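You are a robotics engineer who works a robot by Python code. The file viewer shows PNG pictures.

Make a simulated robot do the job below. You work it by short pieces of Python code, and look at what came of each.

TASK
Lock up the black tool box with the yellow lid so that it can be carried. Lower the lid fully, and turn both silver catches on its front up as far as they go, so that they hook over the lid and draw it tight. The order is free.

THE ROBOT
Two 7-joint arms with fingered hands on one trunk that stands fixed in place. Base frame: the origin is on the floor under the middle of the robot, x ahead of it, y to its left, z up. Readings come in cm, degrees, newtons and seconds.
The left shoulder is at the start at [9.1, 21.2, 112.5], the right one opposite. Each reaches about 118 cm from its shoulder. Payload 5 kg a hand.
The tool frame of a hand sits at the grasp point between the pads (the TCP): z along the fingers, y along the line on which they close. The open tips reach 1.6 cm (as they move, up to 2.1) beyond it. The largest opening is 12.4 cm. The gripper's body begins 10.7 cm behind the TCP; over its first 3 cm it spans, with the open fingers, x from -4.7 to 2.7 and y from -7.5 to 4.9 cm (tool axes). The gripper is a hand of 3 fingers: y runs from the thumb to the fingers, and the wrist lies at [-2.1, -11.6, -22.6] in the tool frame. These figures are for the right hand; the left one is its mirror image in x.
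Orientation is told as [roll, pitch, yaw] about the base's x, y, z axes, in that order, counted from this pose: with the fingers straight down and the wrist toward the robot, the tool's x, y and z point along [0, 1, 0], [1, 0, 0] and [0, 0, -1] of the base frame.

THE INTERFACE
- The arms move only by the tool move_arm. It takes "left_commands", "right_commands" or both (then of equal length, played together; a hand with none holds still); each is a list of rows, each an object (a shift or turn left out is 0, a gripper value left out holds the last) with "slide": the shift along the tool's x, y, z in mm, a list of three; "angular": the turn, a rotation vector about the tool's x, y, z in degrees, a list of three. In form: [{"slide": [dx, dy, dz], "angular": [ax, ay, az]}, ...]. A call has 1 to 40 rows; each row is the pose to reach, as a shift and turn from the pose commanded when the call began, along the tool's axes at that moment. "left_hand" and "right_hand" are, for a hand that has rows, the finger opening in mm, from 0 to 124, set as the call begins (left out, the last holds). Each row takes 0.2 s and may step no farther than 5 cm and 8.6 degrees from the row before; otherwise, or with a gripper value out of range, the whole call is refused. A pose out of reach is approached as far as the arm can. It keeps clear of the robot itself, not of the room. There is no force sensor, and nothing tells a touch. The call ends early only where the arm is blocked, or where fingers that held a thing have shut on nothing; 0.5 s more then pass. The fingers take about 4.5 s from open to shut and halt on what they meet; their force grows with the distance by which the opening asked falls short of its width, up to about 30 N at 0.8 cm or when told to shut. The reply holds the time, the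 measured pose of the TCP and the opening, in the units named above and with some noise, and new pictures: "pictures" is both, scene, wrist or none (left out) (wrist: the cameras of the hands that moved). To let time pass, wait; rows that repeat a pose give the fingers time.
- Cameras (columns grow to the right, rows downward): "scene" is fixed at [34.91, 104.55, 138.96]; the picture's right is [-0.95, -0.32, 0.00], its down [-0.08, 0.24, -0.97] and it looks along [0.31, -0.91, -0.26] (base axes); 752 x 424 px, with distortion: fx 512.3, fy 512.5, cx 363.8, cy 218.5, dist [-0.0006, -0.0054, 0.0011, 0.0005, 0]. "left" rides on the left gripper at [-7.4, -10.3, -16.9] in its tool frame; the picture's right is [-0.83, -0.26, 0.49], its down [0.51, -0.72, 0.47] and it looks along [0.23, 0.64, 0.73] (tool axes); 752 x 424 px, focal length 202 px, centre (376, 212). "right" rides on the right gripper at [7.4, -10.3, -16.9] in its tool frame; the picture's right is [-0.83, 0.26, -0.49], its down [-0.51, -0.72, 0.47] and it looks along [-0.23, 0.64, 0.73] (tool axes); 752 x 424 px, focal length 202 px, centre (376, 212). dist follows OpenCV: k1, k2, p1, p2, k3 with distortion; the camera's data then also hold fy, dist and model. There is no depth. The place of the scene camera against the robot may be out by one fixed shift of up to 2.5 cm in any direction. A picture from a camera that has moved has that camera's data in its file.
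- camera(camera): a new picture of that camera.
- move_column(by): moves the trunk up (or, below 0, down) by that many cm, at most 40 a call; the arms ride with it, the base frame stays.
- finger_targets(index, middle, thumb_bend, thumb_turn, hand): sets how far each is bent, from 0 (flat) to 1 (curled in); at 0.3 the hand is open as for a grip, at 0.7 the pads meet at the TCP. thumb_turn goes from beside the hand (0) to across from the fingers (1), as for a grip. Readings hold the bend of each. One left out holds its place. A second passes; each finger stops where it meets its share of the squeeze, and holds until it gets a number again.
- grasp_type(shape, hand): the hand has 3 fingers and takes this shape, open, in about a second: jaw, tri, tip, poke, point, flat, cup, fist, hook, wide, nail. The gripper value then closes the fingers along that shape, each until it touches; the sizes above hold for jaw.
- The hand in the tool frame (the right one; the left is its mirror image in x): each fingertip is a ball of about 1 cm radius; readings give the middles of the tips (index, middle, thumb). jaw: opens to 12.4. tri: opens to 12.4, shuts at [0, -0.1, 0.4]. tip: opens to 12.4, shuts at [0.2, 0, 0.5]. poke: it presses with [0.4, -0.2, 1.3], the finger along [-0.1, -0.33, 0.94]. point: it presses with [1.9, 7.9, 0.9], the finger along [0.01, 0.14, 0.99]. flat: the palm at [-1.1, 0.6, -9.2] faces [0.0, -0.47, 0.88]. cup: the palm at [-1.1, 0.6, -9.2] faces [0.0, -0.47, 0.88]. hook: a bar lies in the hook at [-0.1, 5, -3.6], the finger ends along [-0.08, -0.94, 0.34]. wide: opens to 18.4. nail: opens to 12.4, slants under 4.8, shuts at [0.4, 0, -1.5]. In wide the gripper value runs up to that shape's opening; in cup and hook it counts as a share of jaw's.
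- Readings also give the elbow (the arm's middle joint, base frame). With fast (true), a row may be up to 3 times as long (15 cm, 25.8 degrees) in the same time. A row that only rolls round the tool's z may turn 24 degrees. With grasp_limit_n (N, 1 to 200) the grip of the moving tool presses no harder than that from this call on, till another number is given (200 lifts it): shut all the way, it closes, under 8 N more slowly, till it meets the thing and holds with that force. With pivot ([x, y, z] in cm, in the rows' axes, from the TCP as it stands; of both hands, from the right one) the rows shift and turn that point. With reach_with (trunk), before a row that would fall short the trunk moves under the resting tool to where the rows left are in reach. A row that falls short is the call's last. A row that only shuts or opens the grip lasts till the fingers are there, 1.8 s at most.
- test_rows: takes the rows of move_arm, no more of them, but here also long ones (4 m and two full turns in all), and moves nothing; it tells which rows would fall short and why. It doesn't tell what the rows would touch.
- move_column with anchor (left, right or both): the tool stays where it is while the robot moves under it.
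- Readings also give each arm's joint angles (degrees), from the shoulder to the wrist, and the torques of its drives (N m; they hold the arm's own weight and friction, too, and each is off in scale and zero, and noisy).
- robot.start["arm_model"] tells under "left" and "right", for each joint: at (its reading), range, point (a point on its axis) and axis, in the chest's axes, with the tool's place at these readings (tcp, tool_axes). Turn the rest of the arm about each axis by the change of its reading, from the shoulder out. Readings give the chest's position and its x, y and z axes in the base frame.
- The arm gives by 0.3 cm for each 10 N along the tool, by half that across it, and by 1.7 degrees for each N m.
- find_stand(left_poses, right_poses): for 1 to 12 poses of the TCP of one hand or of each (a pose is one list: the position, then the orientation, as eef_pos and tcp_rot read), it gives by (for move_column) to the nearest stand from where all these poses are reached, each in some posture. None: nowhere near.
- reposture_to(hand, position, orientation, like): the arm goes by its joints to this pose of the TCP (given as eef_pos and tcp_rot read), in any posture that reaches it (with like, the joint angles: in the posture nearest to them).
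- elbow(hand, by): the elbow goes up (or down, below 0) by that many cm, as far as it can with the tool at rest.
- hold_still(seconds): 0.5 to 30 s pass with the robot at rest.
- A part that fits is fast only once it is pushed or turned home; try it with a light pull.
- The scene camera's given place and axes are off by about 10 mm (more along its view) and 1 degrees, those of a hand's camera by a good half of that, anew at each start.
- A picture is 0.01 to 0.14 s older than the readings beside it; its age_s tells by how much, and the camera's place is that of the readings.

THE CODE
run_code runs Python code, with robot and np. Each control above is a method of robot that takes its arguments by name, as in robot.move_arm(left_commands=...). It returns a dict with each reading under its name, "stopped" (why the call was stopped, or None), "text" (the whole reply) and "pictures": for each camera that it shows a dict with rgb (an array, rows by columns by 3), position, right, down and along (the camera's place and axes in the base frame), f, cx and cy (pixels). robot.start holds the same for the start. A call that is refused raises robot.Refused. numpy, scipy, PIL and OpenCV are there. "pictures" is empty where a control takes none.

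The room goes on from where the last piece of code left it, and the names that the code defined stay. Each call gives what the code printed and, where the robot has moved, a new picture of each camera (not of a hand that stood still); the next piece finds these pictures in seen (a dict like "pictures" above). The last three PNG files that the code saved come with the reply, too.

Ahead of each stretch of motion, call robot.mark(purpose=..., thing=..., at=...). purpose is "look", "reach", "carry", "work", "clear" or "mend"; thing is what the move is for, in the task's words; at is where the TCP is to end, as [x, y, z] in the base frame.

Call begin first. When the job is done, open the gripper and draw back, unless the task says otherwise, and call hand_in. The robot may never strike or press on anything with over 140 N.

Request:
begin()

```text
The code runs in /workdir/runs/start0.
time_s: 0.0
left_eef_pos: [55.74, 58.22, 141.12]
left_tcp_rot: [-0.1, 0.1, 0.0]
left_width: 12.34
left_shape: jaw
left_bend: [0.3, 0.3, 0.3, 0.97]
left_fingertips: [[-0.88, 7.09, 0.35], [1.53, 7.07, 0.5], [0.01, -7.18, 0.23]]
left_joint angles: [38.9, 115.6, 34.1, 83.9, 111.4, -91.4, 8.3]
left_joint torques: [8.91, 34.39, 13.55, -7.76, -0.29, 1.02, -0.08]
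left_elbow: [10.15, 63.49, 135.35]
right_eef_pos: [59.52, 8.36, 132.46]
right_tcp_rot: [-0.1, 0.0, 0.1]
right_width: 12.37
right_shape: jaw
right_bend: [0.3, 0.3, 0.3, 0.97]
right_fingertips: [[0.94, 7.12, 0.39], [-1.68, 7.2, 0.53], [-0.03, -7.23, 0.2]]
right_joint angles: [150.3, 18.1, -63.7, 101.7, -96.2, 114.3, -100.0]
right_joint torques: [30.73, -0.18, 22.25, -13.74, -1.21, -1.44, 0.16]
right_elbow: [50.27, -32.93, 134.52]
trunk travel left (down, up): [-31.6, 24.7]
chest position: [7.61, -0.05, 113.69]
chest axes: [[0.827, -0.0002, -0.5622], [0.0002, 1.0, 0.0], [0.5622, -0.0001, 0.827]]
at 0 s; pictures: scene, right, left
```

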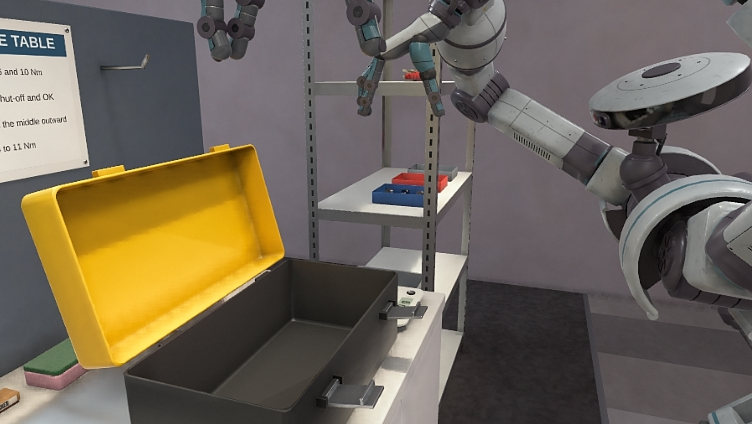

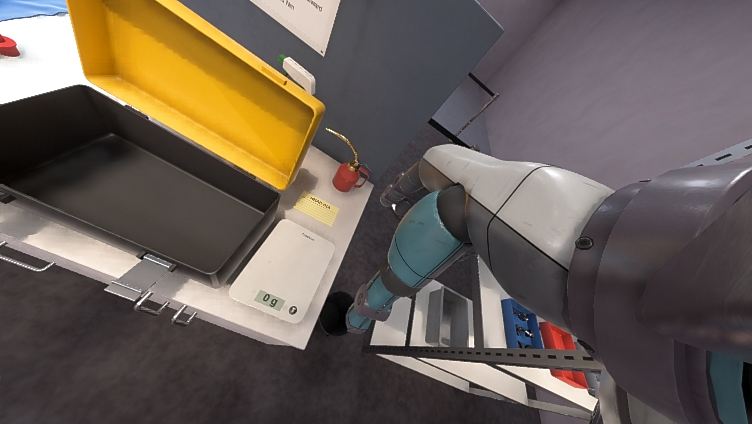

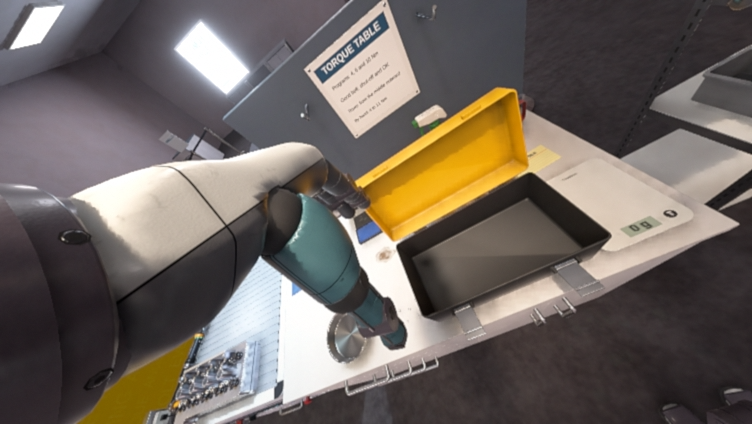

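```python
import numpy as np, cv2, json
from PIL import Image
S=robot.start
print(S.keys())
for k,p in S['pictures'].items():
    print(k,{a:(b if a!='rgb' else b.shape) for a,b in p.items()})
print(json.dumps(S['arm_model'],default=lambda x:np.array(x).tolist()))
def save(p,name,box=None,s=2):
    im=Image.fromarray(np.array(p['rgb']).astype(np.uint8))
    if box: im=im.crop(box)
    im=im.resize((int(im.width*s),int(im.height*s)),Image.BICUBIC); im.save(name)
P0=S['pictures']
for k in P0: save(P0[k],k+'0.png')
```

```text
dict_keys(['stopped', 'text', 'time_s', 'left_eef_pos', 'left_tcp_rot', 'left_width', 'left_shape', 'left_bend', 'left_fingertips', 'left_joint angles', 'left_joint torques', 'left_elbow', 'right_eef_pos', 'right_tcp_rot', 'right_width', 'right_shape', 'right_bend', 'right_fingertips', 'right_joint angles', 'right_joint torques', 'right_elbow', 'trunk travel left (down, up)', 'chest position', 'chest axes', 'pictures', 'arm_model'])
scene {'position': array([ 34.91, 104.55, 138.96]), 'right': array([-0.9459, -0.3243,  0.    ]), 'down': array([-0.0831,  0.2424, -0.9666]), 'along': array([ 0.3135, -0.9144, -0.2562]), 'f': 512.3, 'cx': 363.8, 'cy': 218.5, 'fy': 512.5, 'dist': array([-0.0006, -0.0054,  0.0011,  0.0005,  0.    ]), 'model': 'radial', 'age_s': 0.109, 'rgb': (424, 752, 3)}
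right {'position': array([ 49.29,  15.71, 149.36]), 'right': array([ 0.2619, -0.83  ,  0.4925]), 'down': array([-0.7207, -0.5076, -0.4722]), 'along': array([ 0.6419, -0.2313, -0.7311]), 'f': 202.4, 'cx': 376.0, 'cy': 212.0, 'age_s': 0.101, 'rgb': (424, 752, 3)}
left {'position': array([ 45.4 ,  50.92, 158.06]), 'right': array([-0.2625, -0.8302, -0.4918]), 'down': array([-0.7218,  0.5072, -0.471 ]), 'along': array([ 0.6404,  0.2313, -0.7324]), 'f': 202.4, 'cx': 376.0, 'cy': 212.0, 'age_s': 0.13, 'rgb': (424, 752, 3)}
{"left": {"at": [38.91, 115.56, 34.11, 83.9, 111.36, -91.37, 8.34], "range": [[-66.0, 170.0], [-23.0, 147.0], [-147.0, 147.0], [2.0, 144.0], [-164.0, 164.0], [-115.0, 115.0], [-172.0, 172.0]], "point": [[2.0, 12.79, 0.0], [2.0, 21.17, 0.0], [-1.89, 34.12, 4.82], [-9.8, 63.46, 19.34], [-6.71, 64.73, 33.54], [2.18, 60.39, 61.89], [7.39, 60.39, 60.12]], "axis": [[0.0, -1.0, 0.0], [0.7781, 0.0, 0.6281], [0.271, -0.9021, -0.3358], [0.9055, 0.3573, -0.229], [-0.2959, 0.1447, -0.9442], [-0.0465, -0.9895, -0.137], [-0.9468, -0.0001, 0.3219]], "slides": [false, false, false, false, false, false, false], "tcp": [24.44, 58.25, 49.75], "tool_axes": [[-0.0002, 1.0, -0.0003], [0.8269, 0.0004, 0.5624], [0.5624, -0.0001, -0.8269]]}, "right": {"at": [150.34, 18.05, -63.73, 101.73, -96.18, 114.25, -100.04], "range": [[-66.0, 170.0], [-23.0, 147.0], [-147.0, 147.0], [2.0, 144.0], [-164.0, 164.0], [-115.0, 115.0], [-172.0, 172.0]], "point": [[2.0, -12.8, 0.0], [2.0, -21.17, 0.0], [8.75, -25.62, 11.86], [23.62, -32.94, 41.18], [20.32, -20.72, 48.42], [10.18, 6.24, 56.91], [15.39, 6.24, 55.14]], "axis": [[0.0, -1.0, 0.0], [0.869, 0.0, -0.4949], [0.4705, -0.3099, 0.8262], [-0.8471, -0.4209, 0.3245], [-0.3376, 0.8978, 0.2829], [-0.3168, 0.1746, -0.9323], [0.9468, -0.0001, -0.3217]],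 "slides": [false, false, false, false, false, false, false], "tcp": [32.44, 8.37, 44.78], "tool_axes": [[0.0002, 1.0, 0.0002], [0.8268, -0.0003, 0.5625], [0.5625, 0.0001, -0.8268]]}}
at 0 s; pictures: scene0.png, right0.png, left0.png
```

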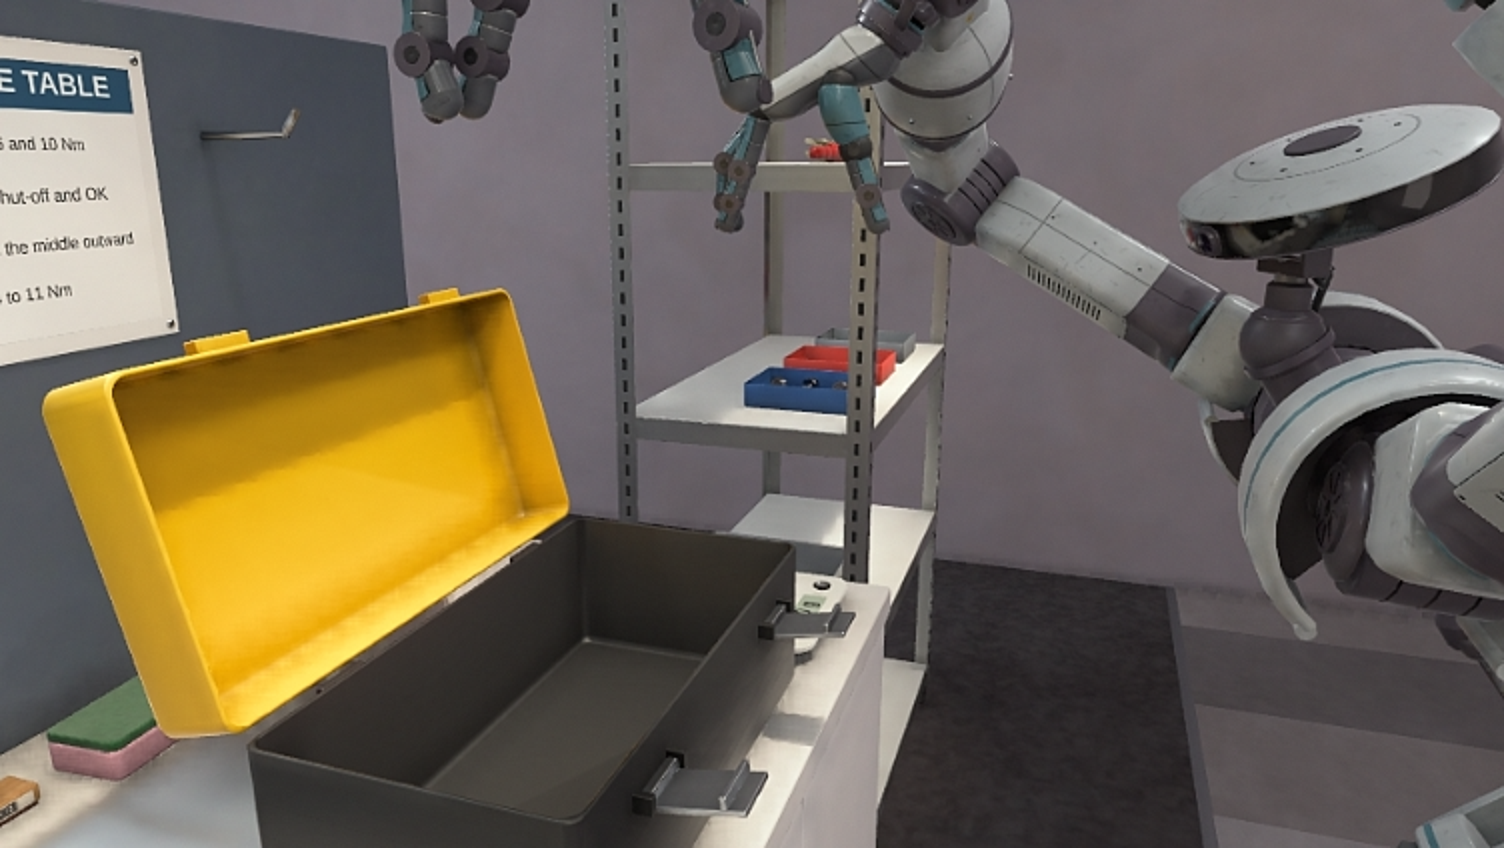

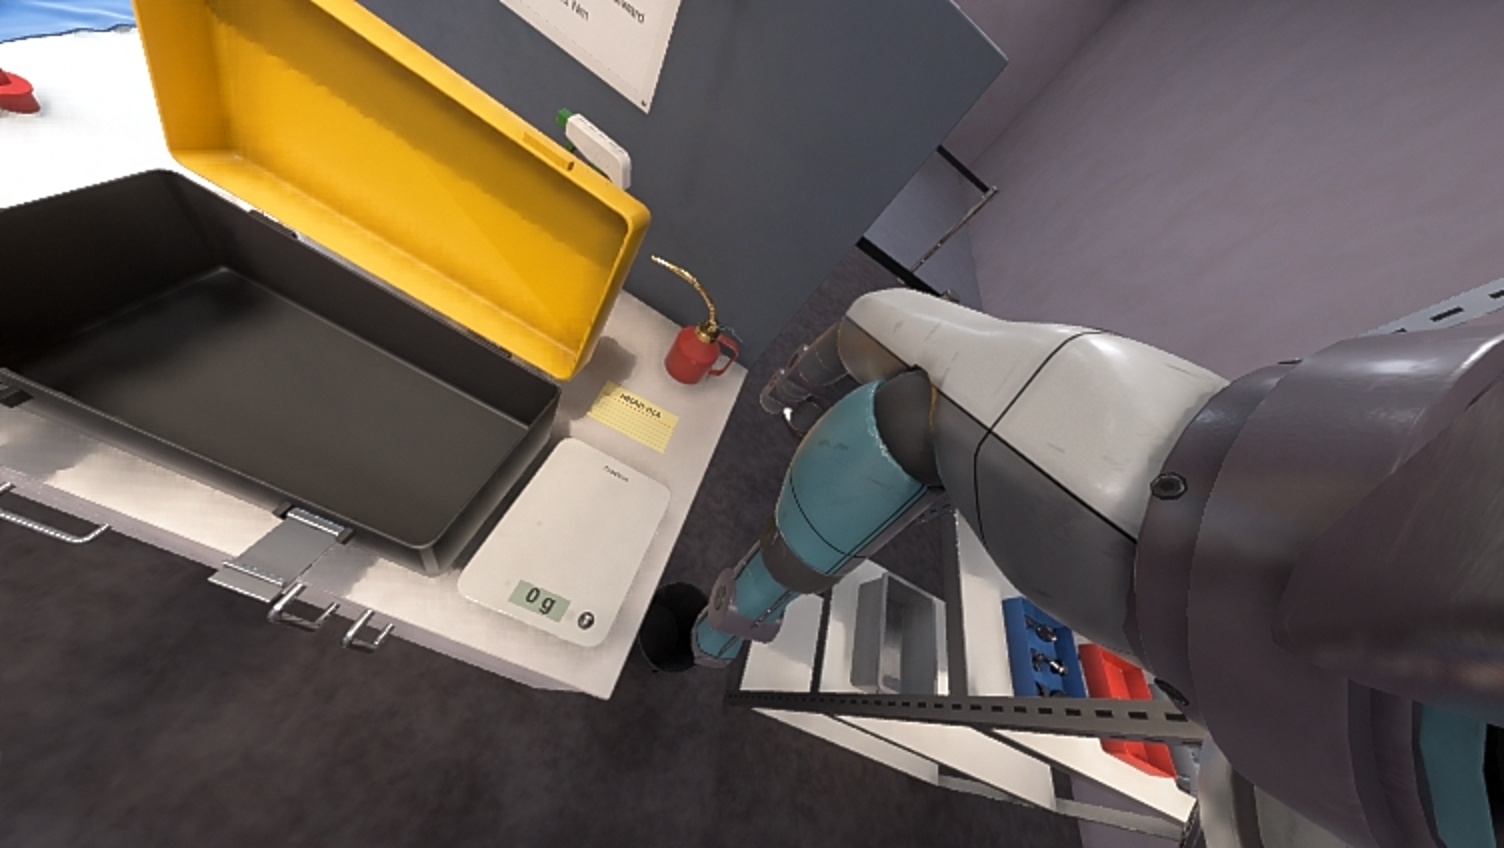

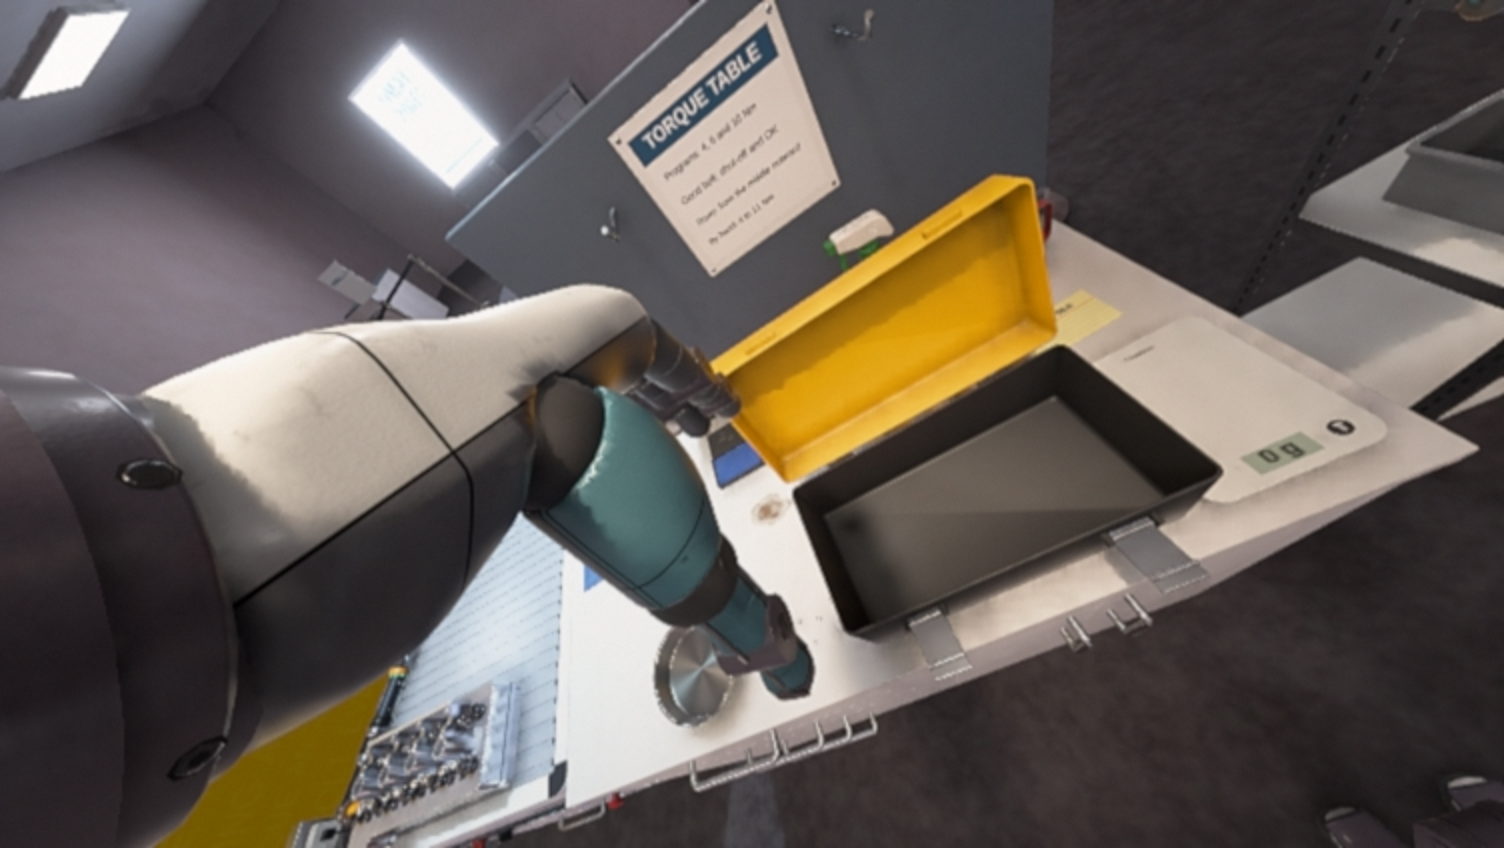

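```python
def avgpic(cam,n=5):
    ps=[robot.camera(camera=cam)['pictures'][cam] for i in range(n)]
    p=dict(ps[-1]); p['rgb']=np.mean([np.array(q['rgb'],float) for q in ps],0).round().astype(np.uint8)
    for k in ['position','right','down','along']:
        p[k]=np.mean([q[k] for q in ps],0)
    return p
A0={k:avgpic(k,4) for k in ['scene','left','right']}
save(A0['scene'],'a.png',(300,280,450,424),8)
save(A0['right'],'b.png',(80,230,240,340),8)
save(A0['left'],'c.png',(410,220,630,360),6)
```

```text
at 0 s; pictures: a.png, b.png, c.png
```

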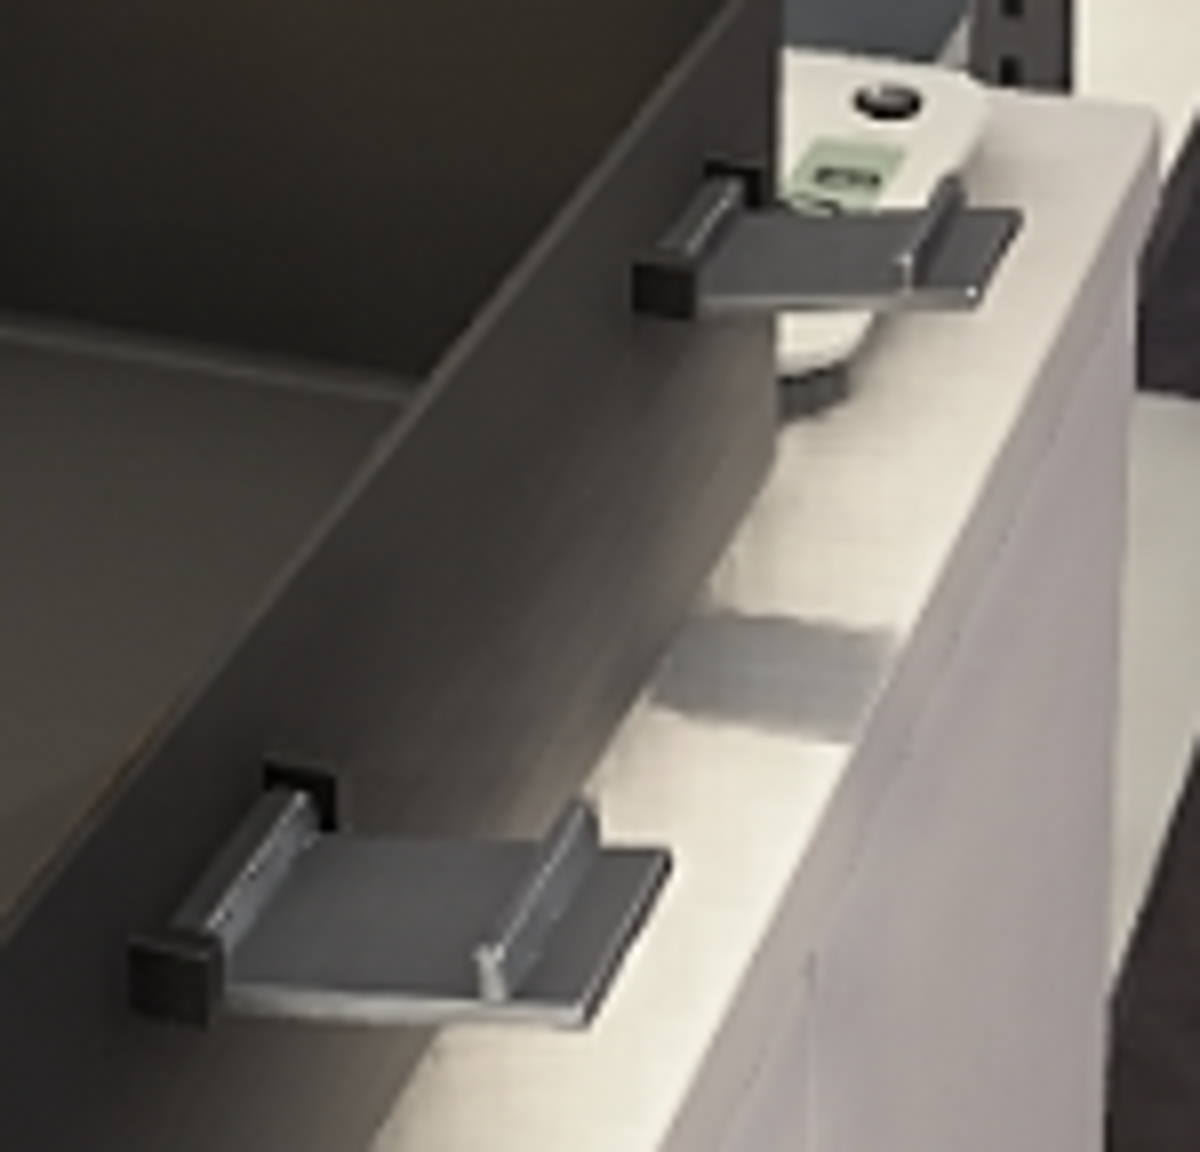

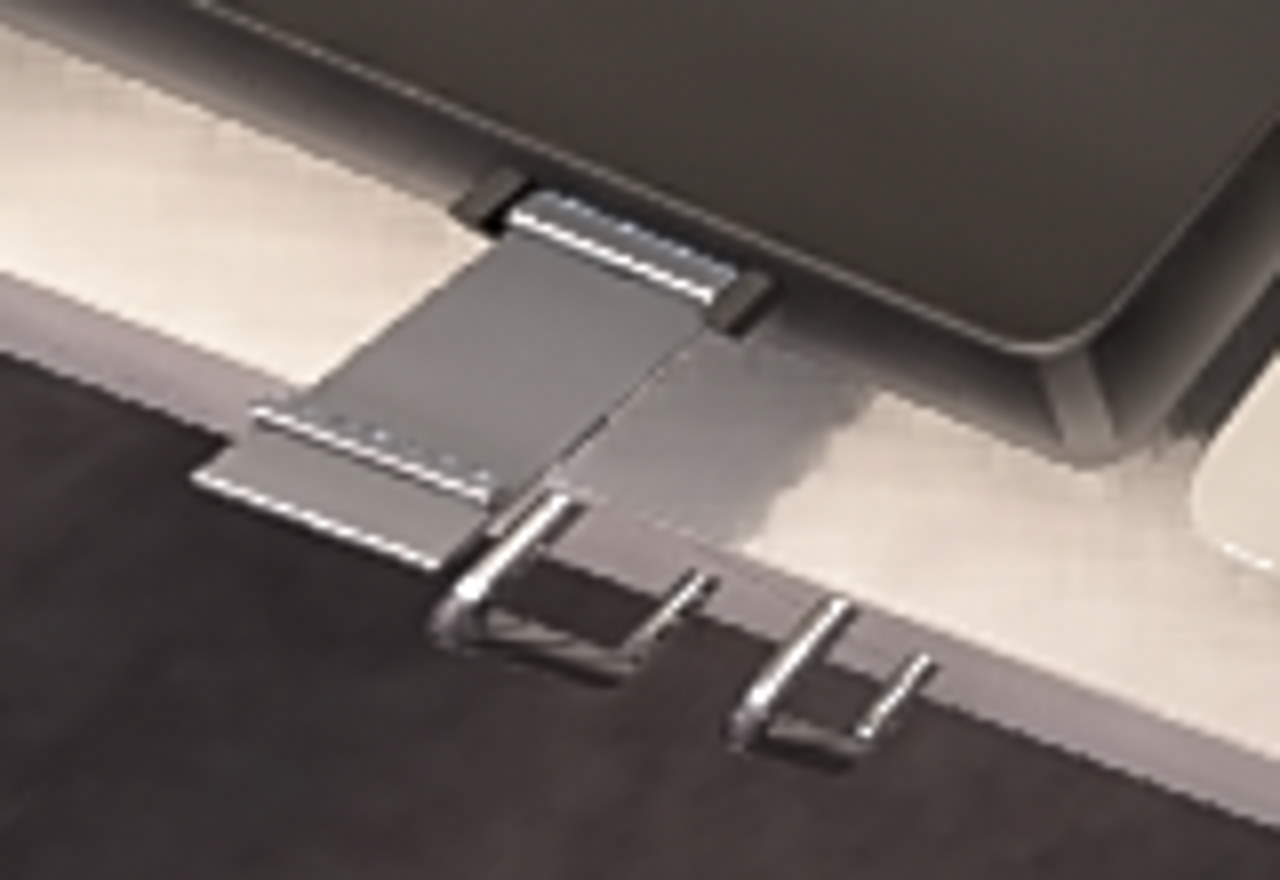

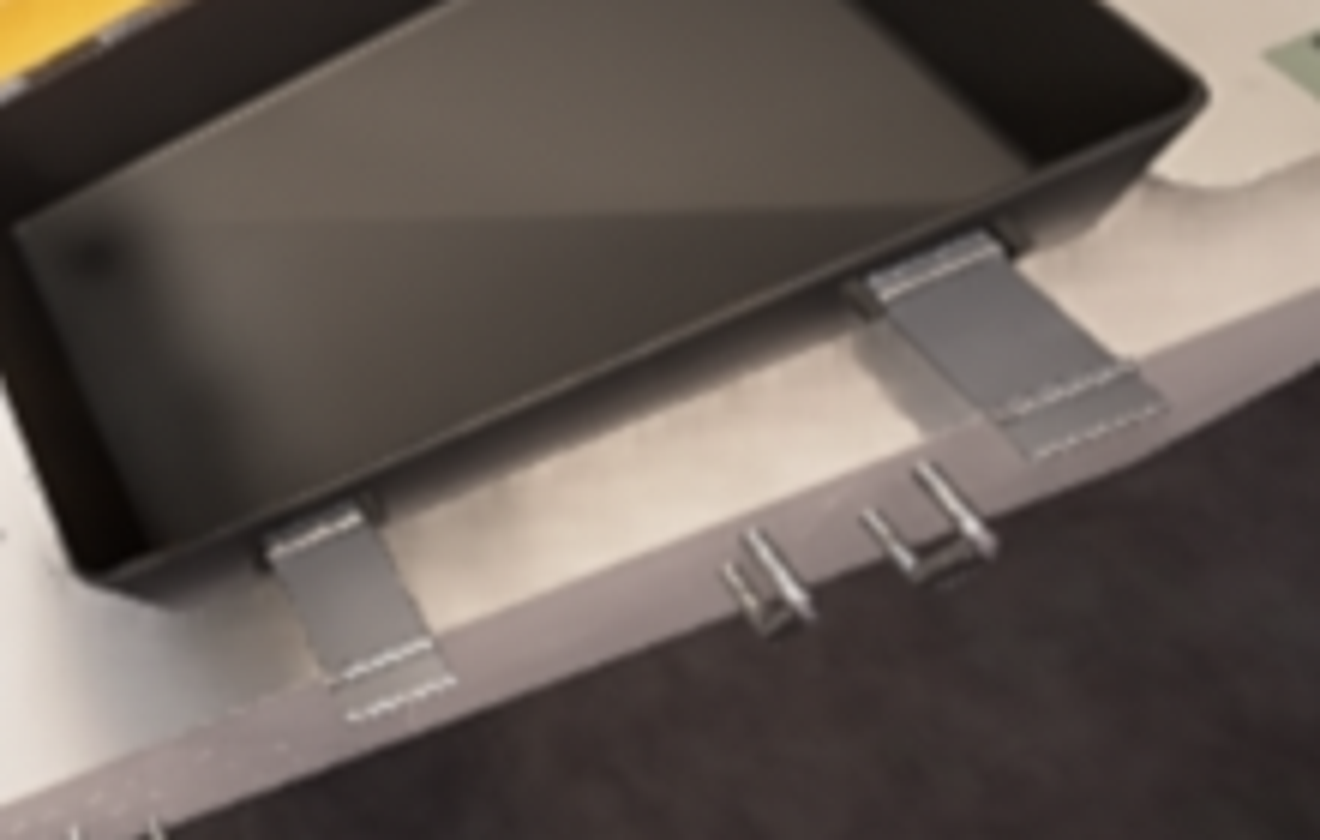

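```python
def ray(p,u,v):
    x=(u-p['cx'])/p['f']; y=(v-p['cy'])/p.get('fy',p['f'])
    if 'dist' in p:
        K=np.array([[p['f'],0,p['cx']],[0,p['fy'],p['cy']],[0,0,1]])
        x,y=cv2.undistortPoints(np.array([[[u,v]]],float),K,np.array(p['dist']))[0,0]
    d=np.array(p['along'])+x*np.array(p['right'])+y*np.array(p['down'])
    return np.array(p['position'],float),d/np.linalg.norm(d)
def proj(p,X):
    d=np.atleast_2d(X)-p['position']
    c=np.stack([d@p['right'],d@p['down'],d@p['along']],1)
    if 'dist' in p:
        K=np.array([[p['f'],0,p['cx']],[0,p['fy'],p['cy']],[0,0,1]])
        return cv2.projectPoints(c,np.zeros(3),np.zeros(3),K,np.array(p['dist']))[0][:,0]
    return c[:,:2]/c[:,2:]*p['f']+[p['cx'],p['cy']]
def tri(obs):
    A=np.zeros((3,3));b=np.zeros(3)
    for p,uv in obs:
        o,d=ray(p,*uv);M=np.eye(3)-np.outer(d,d);A+=M;b+=M@o
    X=np.linalg.solve(A,b)
    return X.round(2),[ (proj(p,X)[0]-uv).round(1) for p,uv in obs]
sc,L,R=A0['scene'],A0['left'],A0['right']
pts={
'Rc-':[(sc,(427.75,306.6)),(R,(135,301.25)),(L,(604.7,287.5))],
'Rc+':[(sc,(421.9,316.25)),(R,(104.4,289.4)),(L,(581.7,296.3))],
'Lc-':[(sc,(383.5,386.25)),(L,(486,333.3))],
'Lc+':[(sc,(372.75,405.4)),(L,(468,339.7))],
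'rimFR':[(sc,(397,272)),(R,(213,274)),(L,(611,235.5))],
'rimFL':[(sc,(285,411)),(L,(425,316.5))],
'rimBL':[(sc,(124.5,373)),(L,(396.5,245)),(R,(81,84.5))],
'rimBR':[(sc,(288,258)),(L,(530,172.5)),(R,(280,194.5))],
'lidTR':[(sc,(253,145)),(L,(515,89.5)),(R,(319,110))],
'lidBR':[(sc,(284,255)),(L,(528,166)),(R,(284,189))],
'lidBL':[(sc,(115,366)),(L,(393.5,240)),(R,(87,79))],
'table':[(sc,(444.5,294)),(L,(739,224.5)),(R,(304.5,349))],
'button':[(sc,(411,292.6)),(L,(670,213.5)),(R,(293,310.3))],
}
for k,o in pts.items():
    print(k,*tri(o))
    if len(o)==3: print('    LR',*tri(o[1:]))
save(sc,'a.png',(0,130,320,424),4)
save(R,'b.png',(40,0,360,220),4)
save(L,'c.png',(330,70,630,330),4)
```

```text
Rc- [ 49.05  31.63 104.9 ] [array([2. , 2.3]), array([-7.3,  3.1]), array([-2.2, -6.1])]
    LR [ 48.92  31.67 103.52] [array([-4.8,  5.2]), array([-4.1, -3.7])]
Rc+ [ 49.09  35.54 105.01] [array([2.2, 2.5]), array([-8.5,  3.1]), array([-2.1, -6.3])]
    LR [ 48.95  35.67 103.63] [array([-5.7,  5.4]), array([-3.9, -3.9])]
Lc- [ 48.84  54.57 105.29] [array([6.8, 0.7]), array([-3.1, -3.7])]
Lc+ [ 48.9   58.44 105.31] [array([7. , 0.8]), array([-2.8, -3.6])]
rimFR [ 55.72  25.31 107.52] [array([2.2, 2.2]), array([-4.5,  1.8]), array([-2. , -5.4])]
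    LR [ 55.7   25.2  106.29] [array([-3.,  4.]), array([-3.5, -3. ])]
rimFL [ 55.82  64.86 107.19] [array([9.4, 2.1]), array([-3. , -3.6])]
rimBL [ 76.1   64.67 106.65] [array([8.2, 6.8]), array([-1.1, -2.8]), array([-3.1, -3.4])]
    LR [ 76.13  65.02 105.48] [array([-0.5, -0.9]), array([-1.4,  1.2])]
rimBR [ 75.63  25.5  107.49] [array([5. , 3.9]), array([-1.6, -4.1]), array([-1.7, -1.2])]
    LR [ 75.67  25.29 106.33] [array([-1.1, -1.8]), array([-1.5,  1.9])]
lidTR [ 81.96  25.07 127.42] [array([4.7, 5.4]), array([-2.3, -4.7]), array([-1.2, -2.2])]
    LR [ 81.76  24.85 126.81] [array([-0.5, -2.3]), array([-1.6,  2. ])]
lidBR [ 76.84  25.21 108.14] [array([3.5, 2.2]), array([-1.9, -2.8]), array([-1. , -0.1])]
    LR [ 76.66  25.09 107.74] [array([-1. , -1.6]), array([-1.2,  1.6])]
lidBL [ 77.45  64.71 107.33] [array([7.1, 6.5]), array([-0.6, -2.2]), array([-2.7, -3.8])]
    LR [ 77.61  65.14 106.12] [array([-0.2, -0.5]), array([-0.7,  0.6])]
table [51.21  3.62 95.45] [array([1. , 1.2]), array([-4. , -5.7]), array([-3.1,  3.7])]
    LR [51.2   2.85 93.61] [array([-6.6, -3.4]), array([-1.8,  4.7])]
button [56.93  9.85 97.49] [array([1.4, 1.2]), array([-2.5, -4.5]), array([-2.6,  2.3])]
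    LR [56.99  9.41 96.13] [array([-3.9, -2.7]), array([-1.7,  3.5])]
at 0 s; pictures: a.png, b.png, c.png
```

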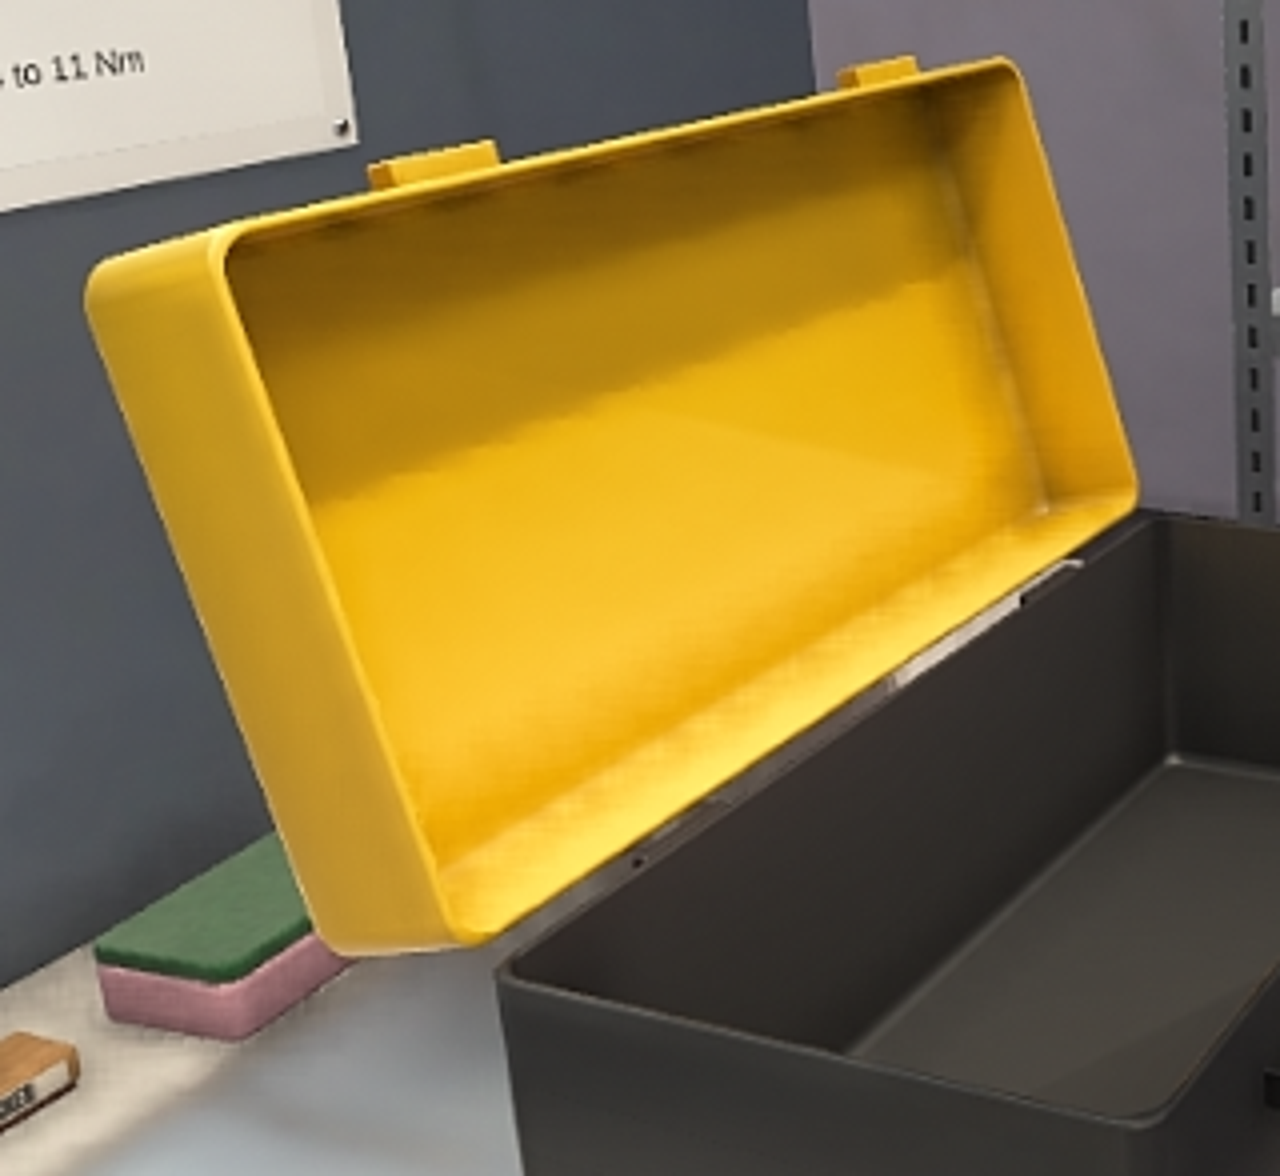

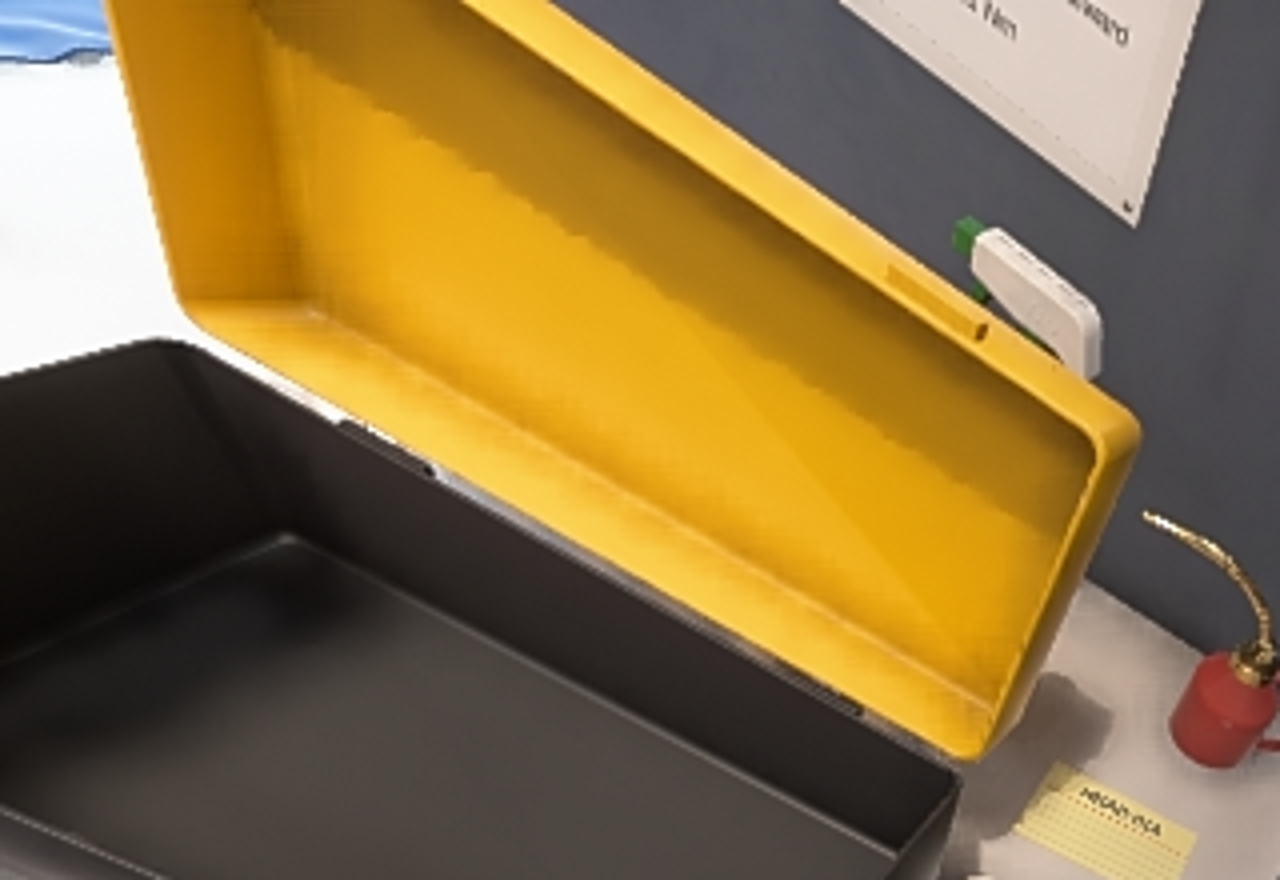

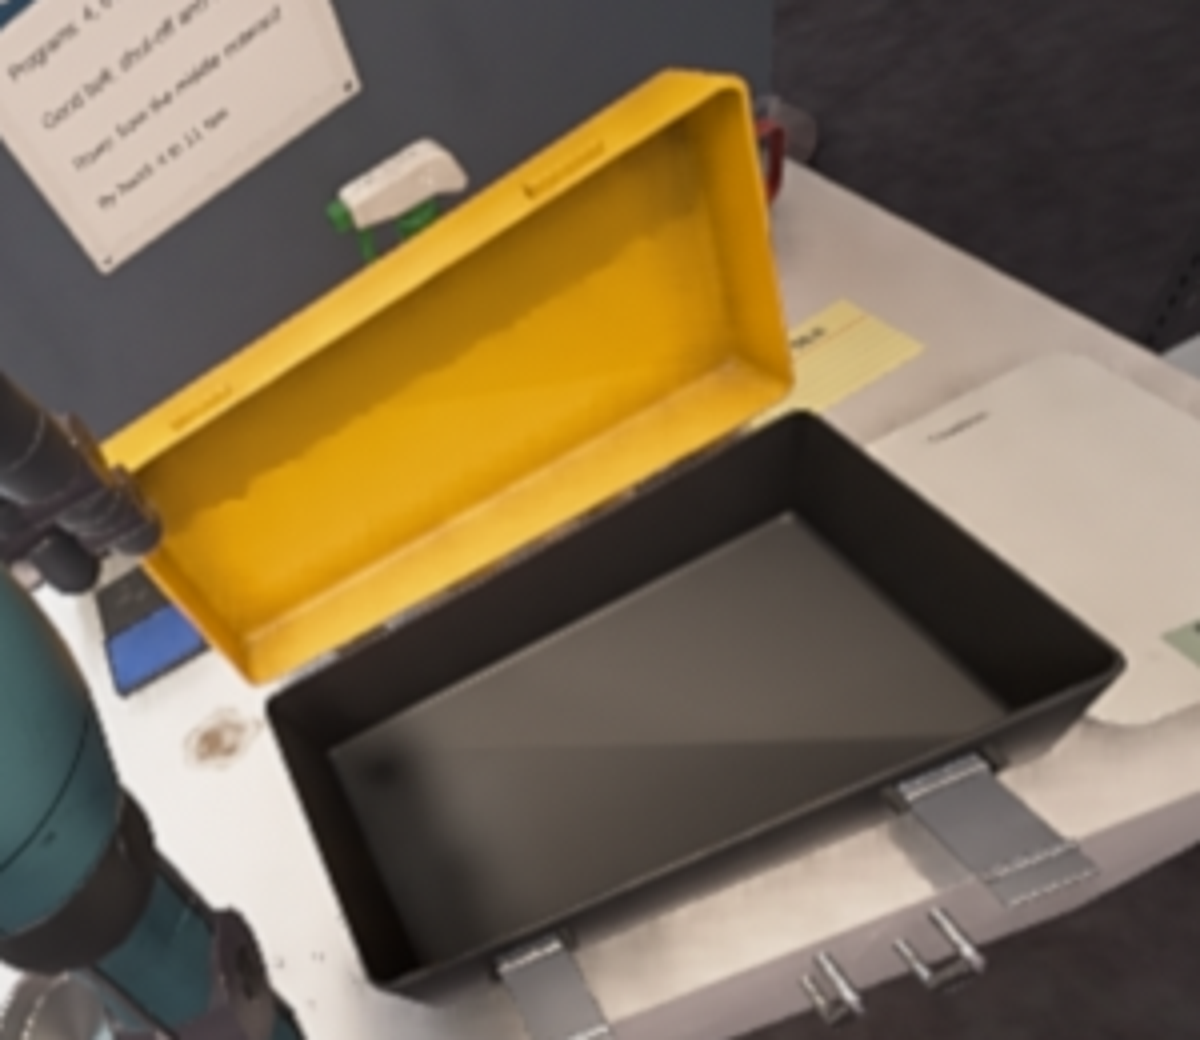

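```python
from scipy.spatial.transform import Rotation as Rot
from PIL import ImageDraw
R0=np.array([[0,1,0],[1,0,0],[0,0,-1]],float).T
def rpy2R(r): return Rot.from_euler('xyz',r,degrees=True).as_matrix()@R0
def R2rpy(M): return Rot.from_matrix(M@R0.T).as_euler('xyz',degrees=True)
def pose(s,h): return np.array(s[h+'_eef_pos'],float),rpy2R(s[h+'_tcp_rot'])
def tips(s,h):
    p,M=pose(s,h); return p+np.array(s[h+'_fingertips'])@M.T
def overlay(p,name,box,s,balls=(),lines=(),r=1.0):
    im=Image.fromarray(np.array(p['rgb']).astype(np.uint8)).crop(box)
    im=im.resize((int(im.width*s),int(im.height*s)),Image.BICUBIC); d=ImageDraw.Draw(im)
    f=lambda X:(proj(p,X)-box[:2])*s
    for X in balls:
        z=(X-p['position'])@p['along']
        if z<1: continue
        u,v=f(X)[0]; rr=r*p['f']/z*s
        d.ellipse([u-rr,v-rr,u+rr,v+rr],outline=(255,0,0))
    for Ls in lines:
        Ls=np.array(Ls)
        if ((Ls-p['position'])@p['along']).min()<1: continue
        d.line([tuple(x) for x in f(Ls)],fill=(0,255,0))
    im.save(name)
T=np.vstack([tips(S,'left'),tips(S,'right')]);print(T, proj(sc,T))
overlay(sc,'a.png',(180,0,470,130),5,T)
overlay(R,'b.png',(320,150,450,350),5,T)
overlay(L,'c.png',(310,160,440,360),5,T)
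print(proj(L,T[:3]),proj(R,T[3:]))
```

```text
[[ 62.82938102  57.33939048 140.75916257]
 [ 62.80911191  59.74912501 140.6049917 ]
 [ 48.55960948  58.22959856 140.90251471]
 [ 66.63834974   9.3117432  132.06835999]
 [ 66.7229228    6.69164646 131.93293296]
 [ 52.29006398   8.3170323  132.26005266]] [[253.46568302  64.34734645]
 [240.69953743  65.20123485]
 [387.24280415  60.49102094]
 [368.33908494 119.68971198]
 [372.12185808 119.50103625]
 [443.29676883 120.03632712]]
[[364.83950494 202.59923846]
 [350.1656108  213.0405895 ]
 [395.14843073 330.20560726]] [[386.72153444 203.26470442]
 [402.98000064 213.88940816]
 [357.1886391  333.22196404]]
at 0 s; pictures: a.png, b.png, c.png
```

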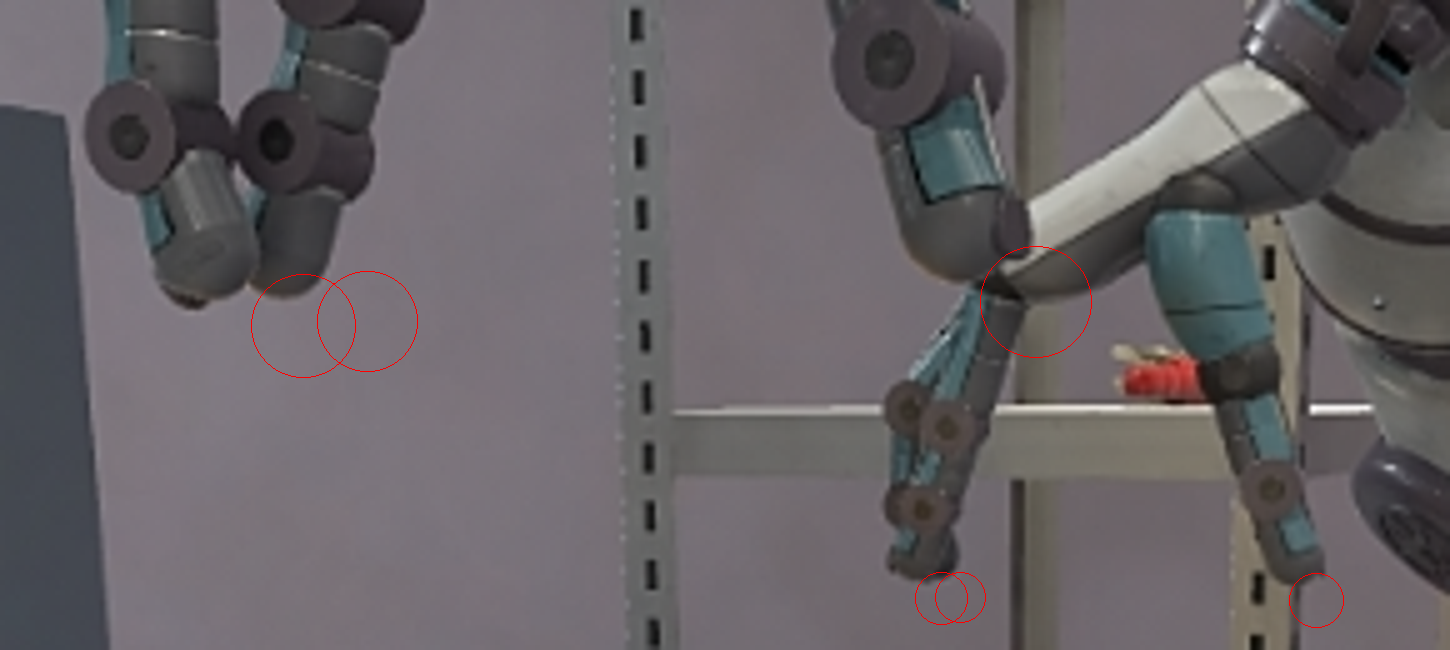

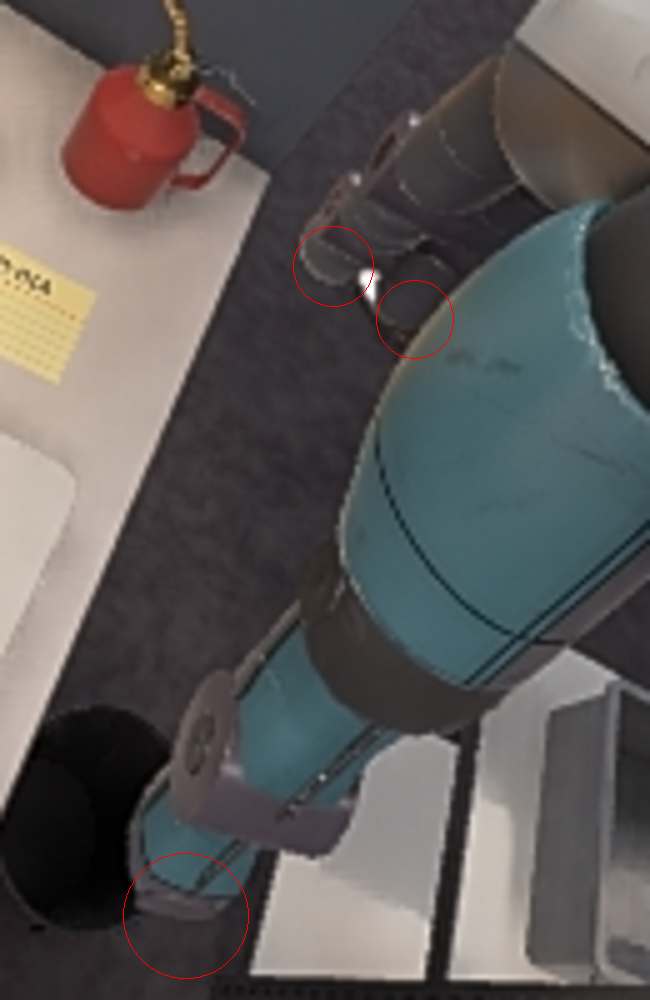

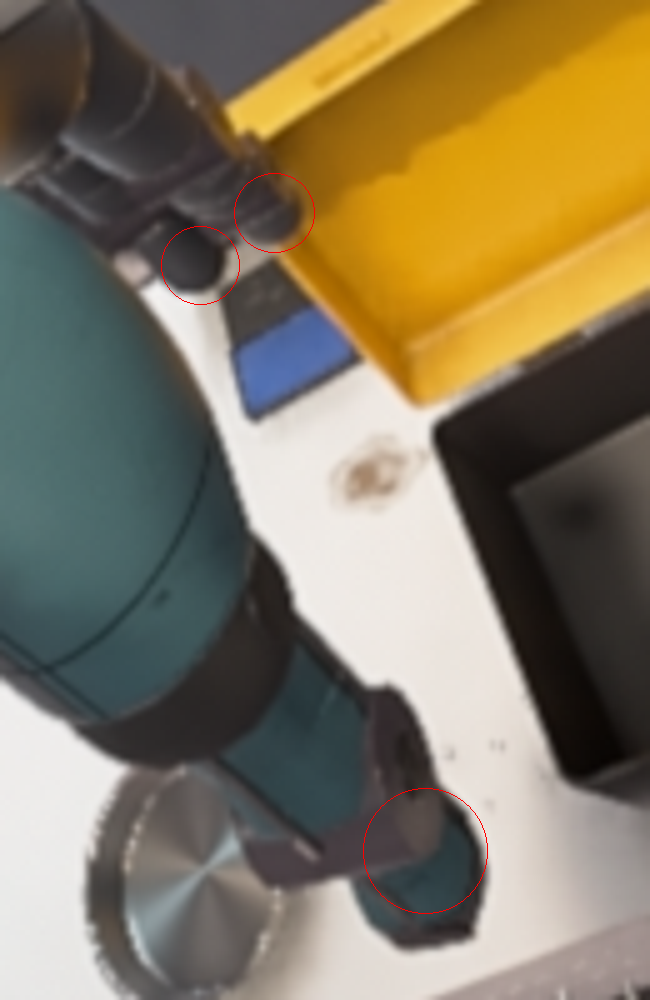

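```python
def grid(items,name,s=8,half=20,cols=4):
    W=2*half*s
    rows=(len(items)+cols-1)//cols
    out=Image.new('RGB',(W*cols,W*rows))
    for i,(lab,p,(u,v)) in enumerate(items):
        u0=int(round(u))-half; v0=int(round(v))-half
        im=Image.fromarray(np.array(p['rgb']).astype(np.uint8)).crop((u0,v0,u0+2*half,v0+2*half)).resize((W,W),Image.BICUBIC)
        d=ImageDraw.Draw(im); x=(u-u0)*s;y=(v-v0)*s
        for a,b in [(-12,-4),(4,12)]:
            d.line([x+a,y,x+b,y],fill=(255,0,0)); d.line([x,y+a,x,y+b],fill=(255,0,0))
        d.text((3,3),f'{lab} {u:.1f},{v:.1f}',fill=(0,255,0)); d.rectangle([0,0,W-1,W-1],outline=(255,255,255))
        out.paste(im,((i%cols)*W,(i//cols)*W))
    out.save(name)
C={'s':sc,'L':L,'R':R}
OB={
'screwBR':{'s':(85.5,162),'L':(417.5,91.6),'R':(322,51.5)},
'screwTR':{'s':(67,30.5),'L':(384,4.5)},
'hooktip':{'s':(148,55.5),'L':(435,5.5)},
'wallTR':{'s':(193,22.5),'R':(503.5,30.5)},
'button':{'s':(411,292.6),'L':(670,213.5),'R':(293,310.3)},
'table':{'s':(444.5,294),'L':(739,224.5),'R':(304.5,349)},
'card1':{'L':(541,144.7),'R':(339.2,207.7)},
'card2':{'L':(561,156.8),'R':(332.5,226.5)},
'disp1':{'s':(413.2,298.3),'L':(662,224),'R':(279.5,311.5)},
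'disp2':{'s':(402,297.2),'L':(651,215),'R':(285.5,300)},
'floorBR':{'s':(293,320),'L':(527,198.5)},
'floorBL':{'L':(412,257.5),'R':(111.5,133.7)},
'Rc-':{'s':(427.75,306.6),'R':(135,301.25),'L':(604.7,287.5)},
'Rc+':{'s':(421.9,316.25),'R':(104.4,289.4),'L':(581.7,296.3)},
'Lc-':{'s':(383.5,386.25),'L':(486,333.3)},
'Lc+':{'s':(372.75,405.4),'L':(468,339.7)},
'nozzle':{'L':(414.5,124),'R':(281.5,58.5)},
}
it=[(k+c,C[c],uv) for k,o in OB.items() for c,uv in o.items()]
grid(it[:20],'a.png',cols=5,s=8,half=18);grid(it[20:],'b.png',cols=5,s=8,half=18)
```

```text
at 0 s; pictures: a.png, b.png
```

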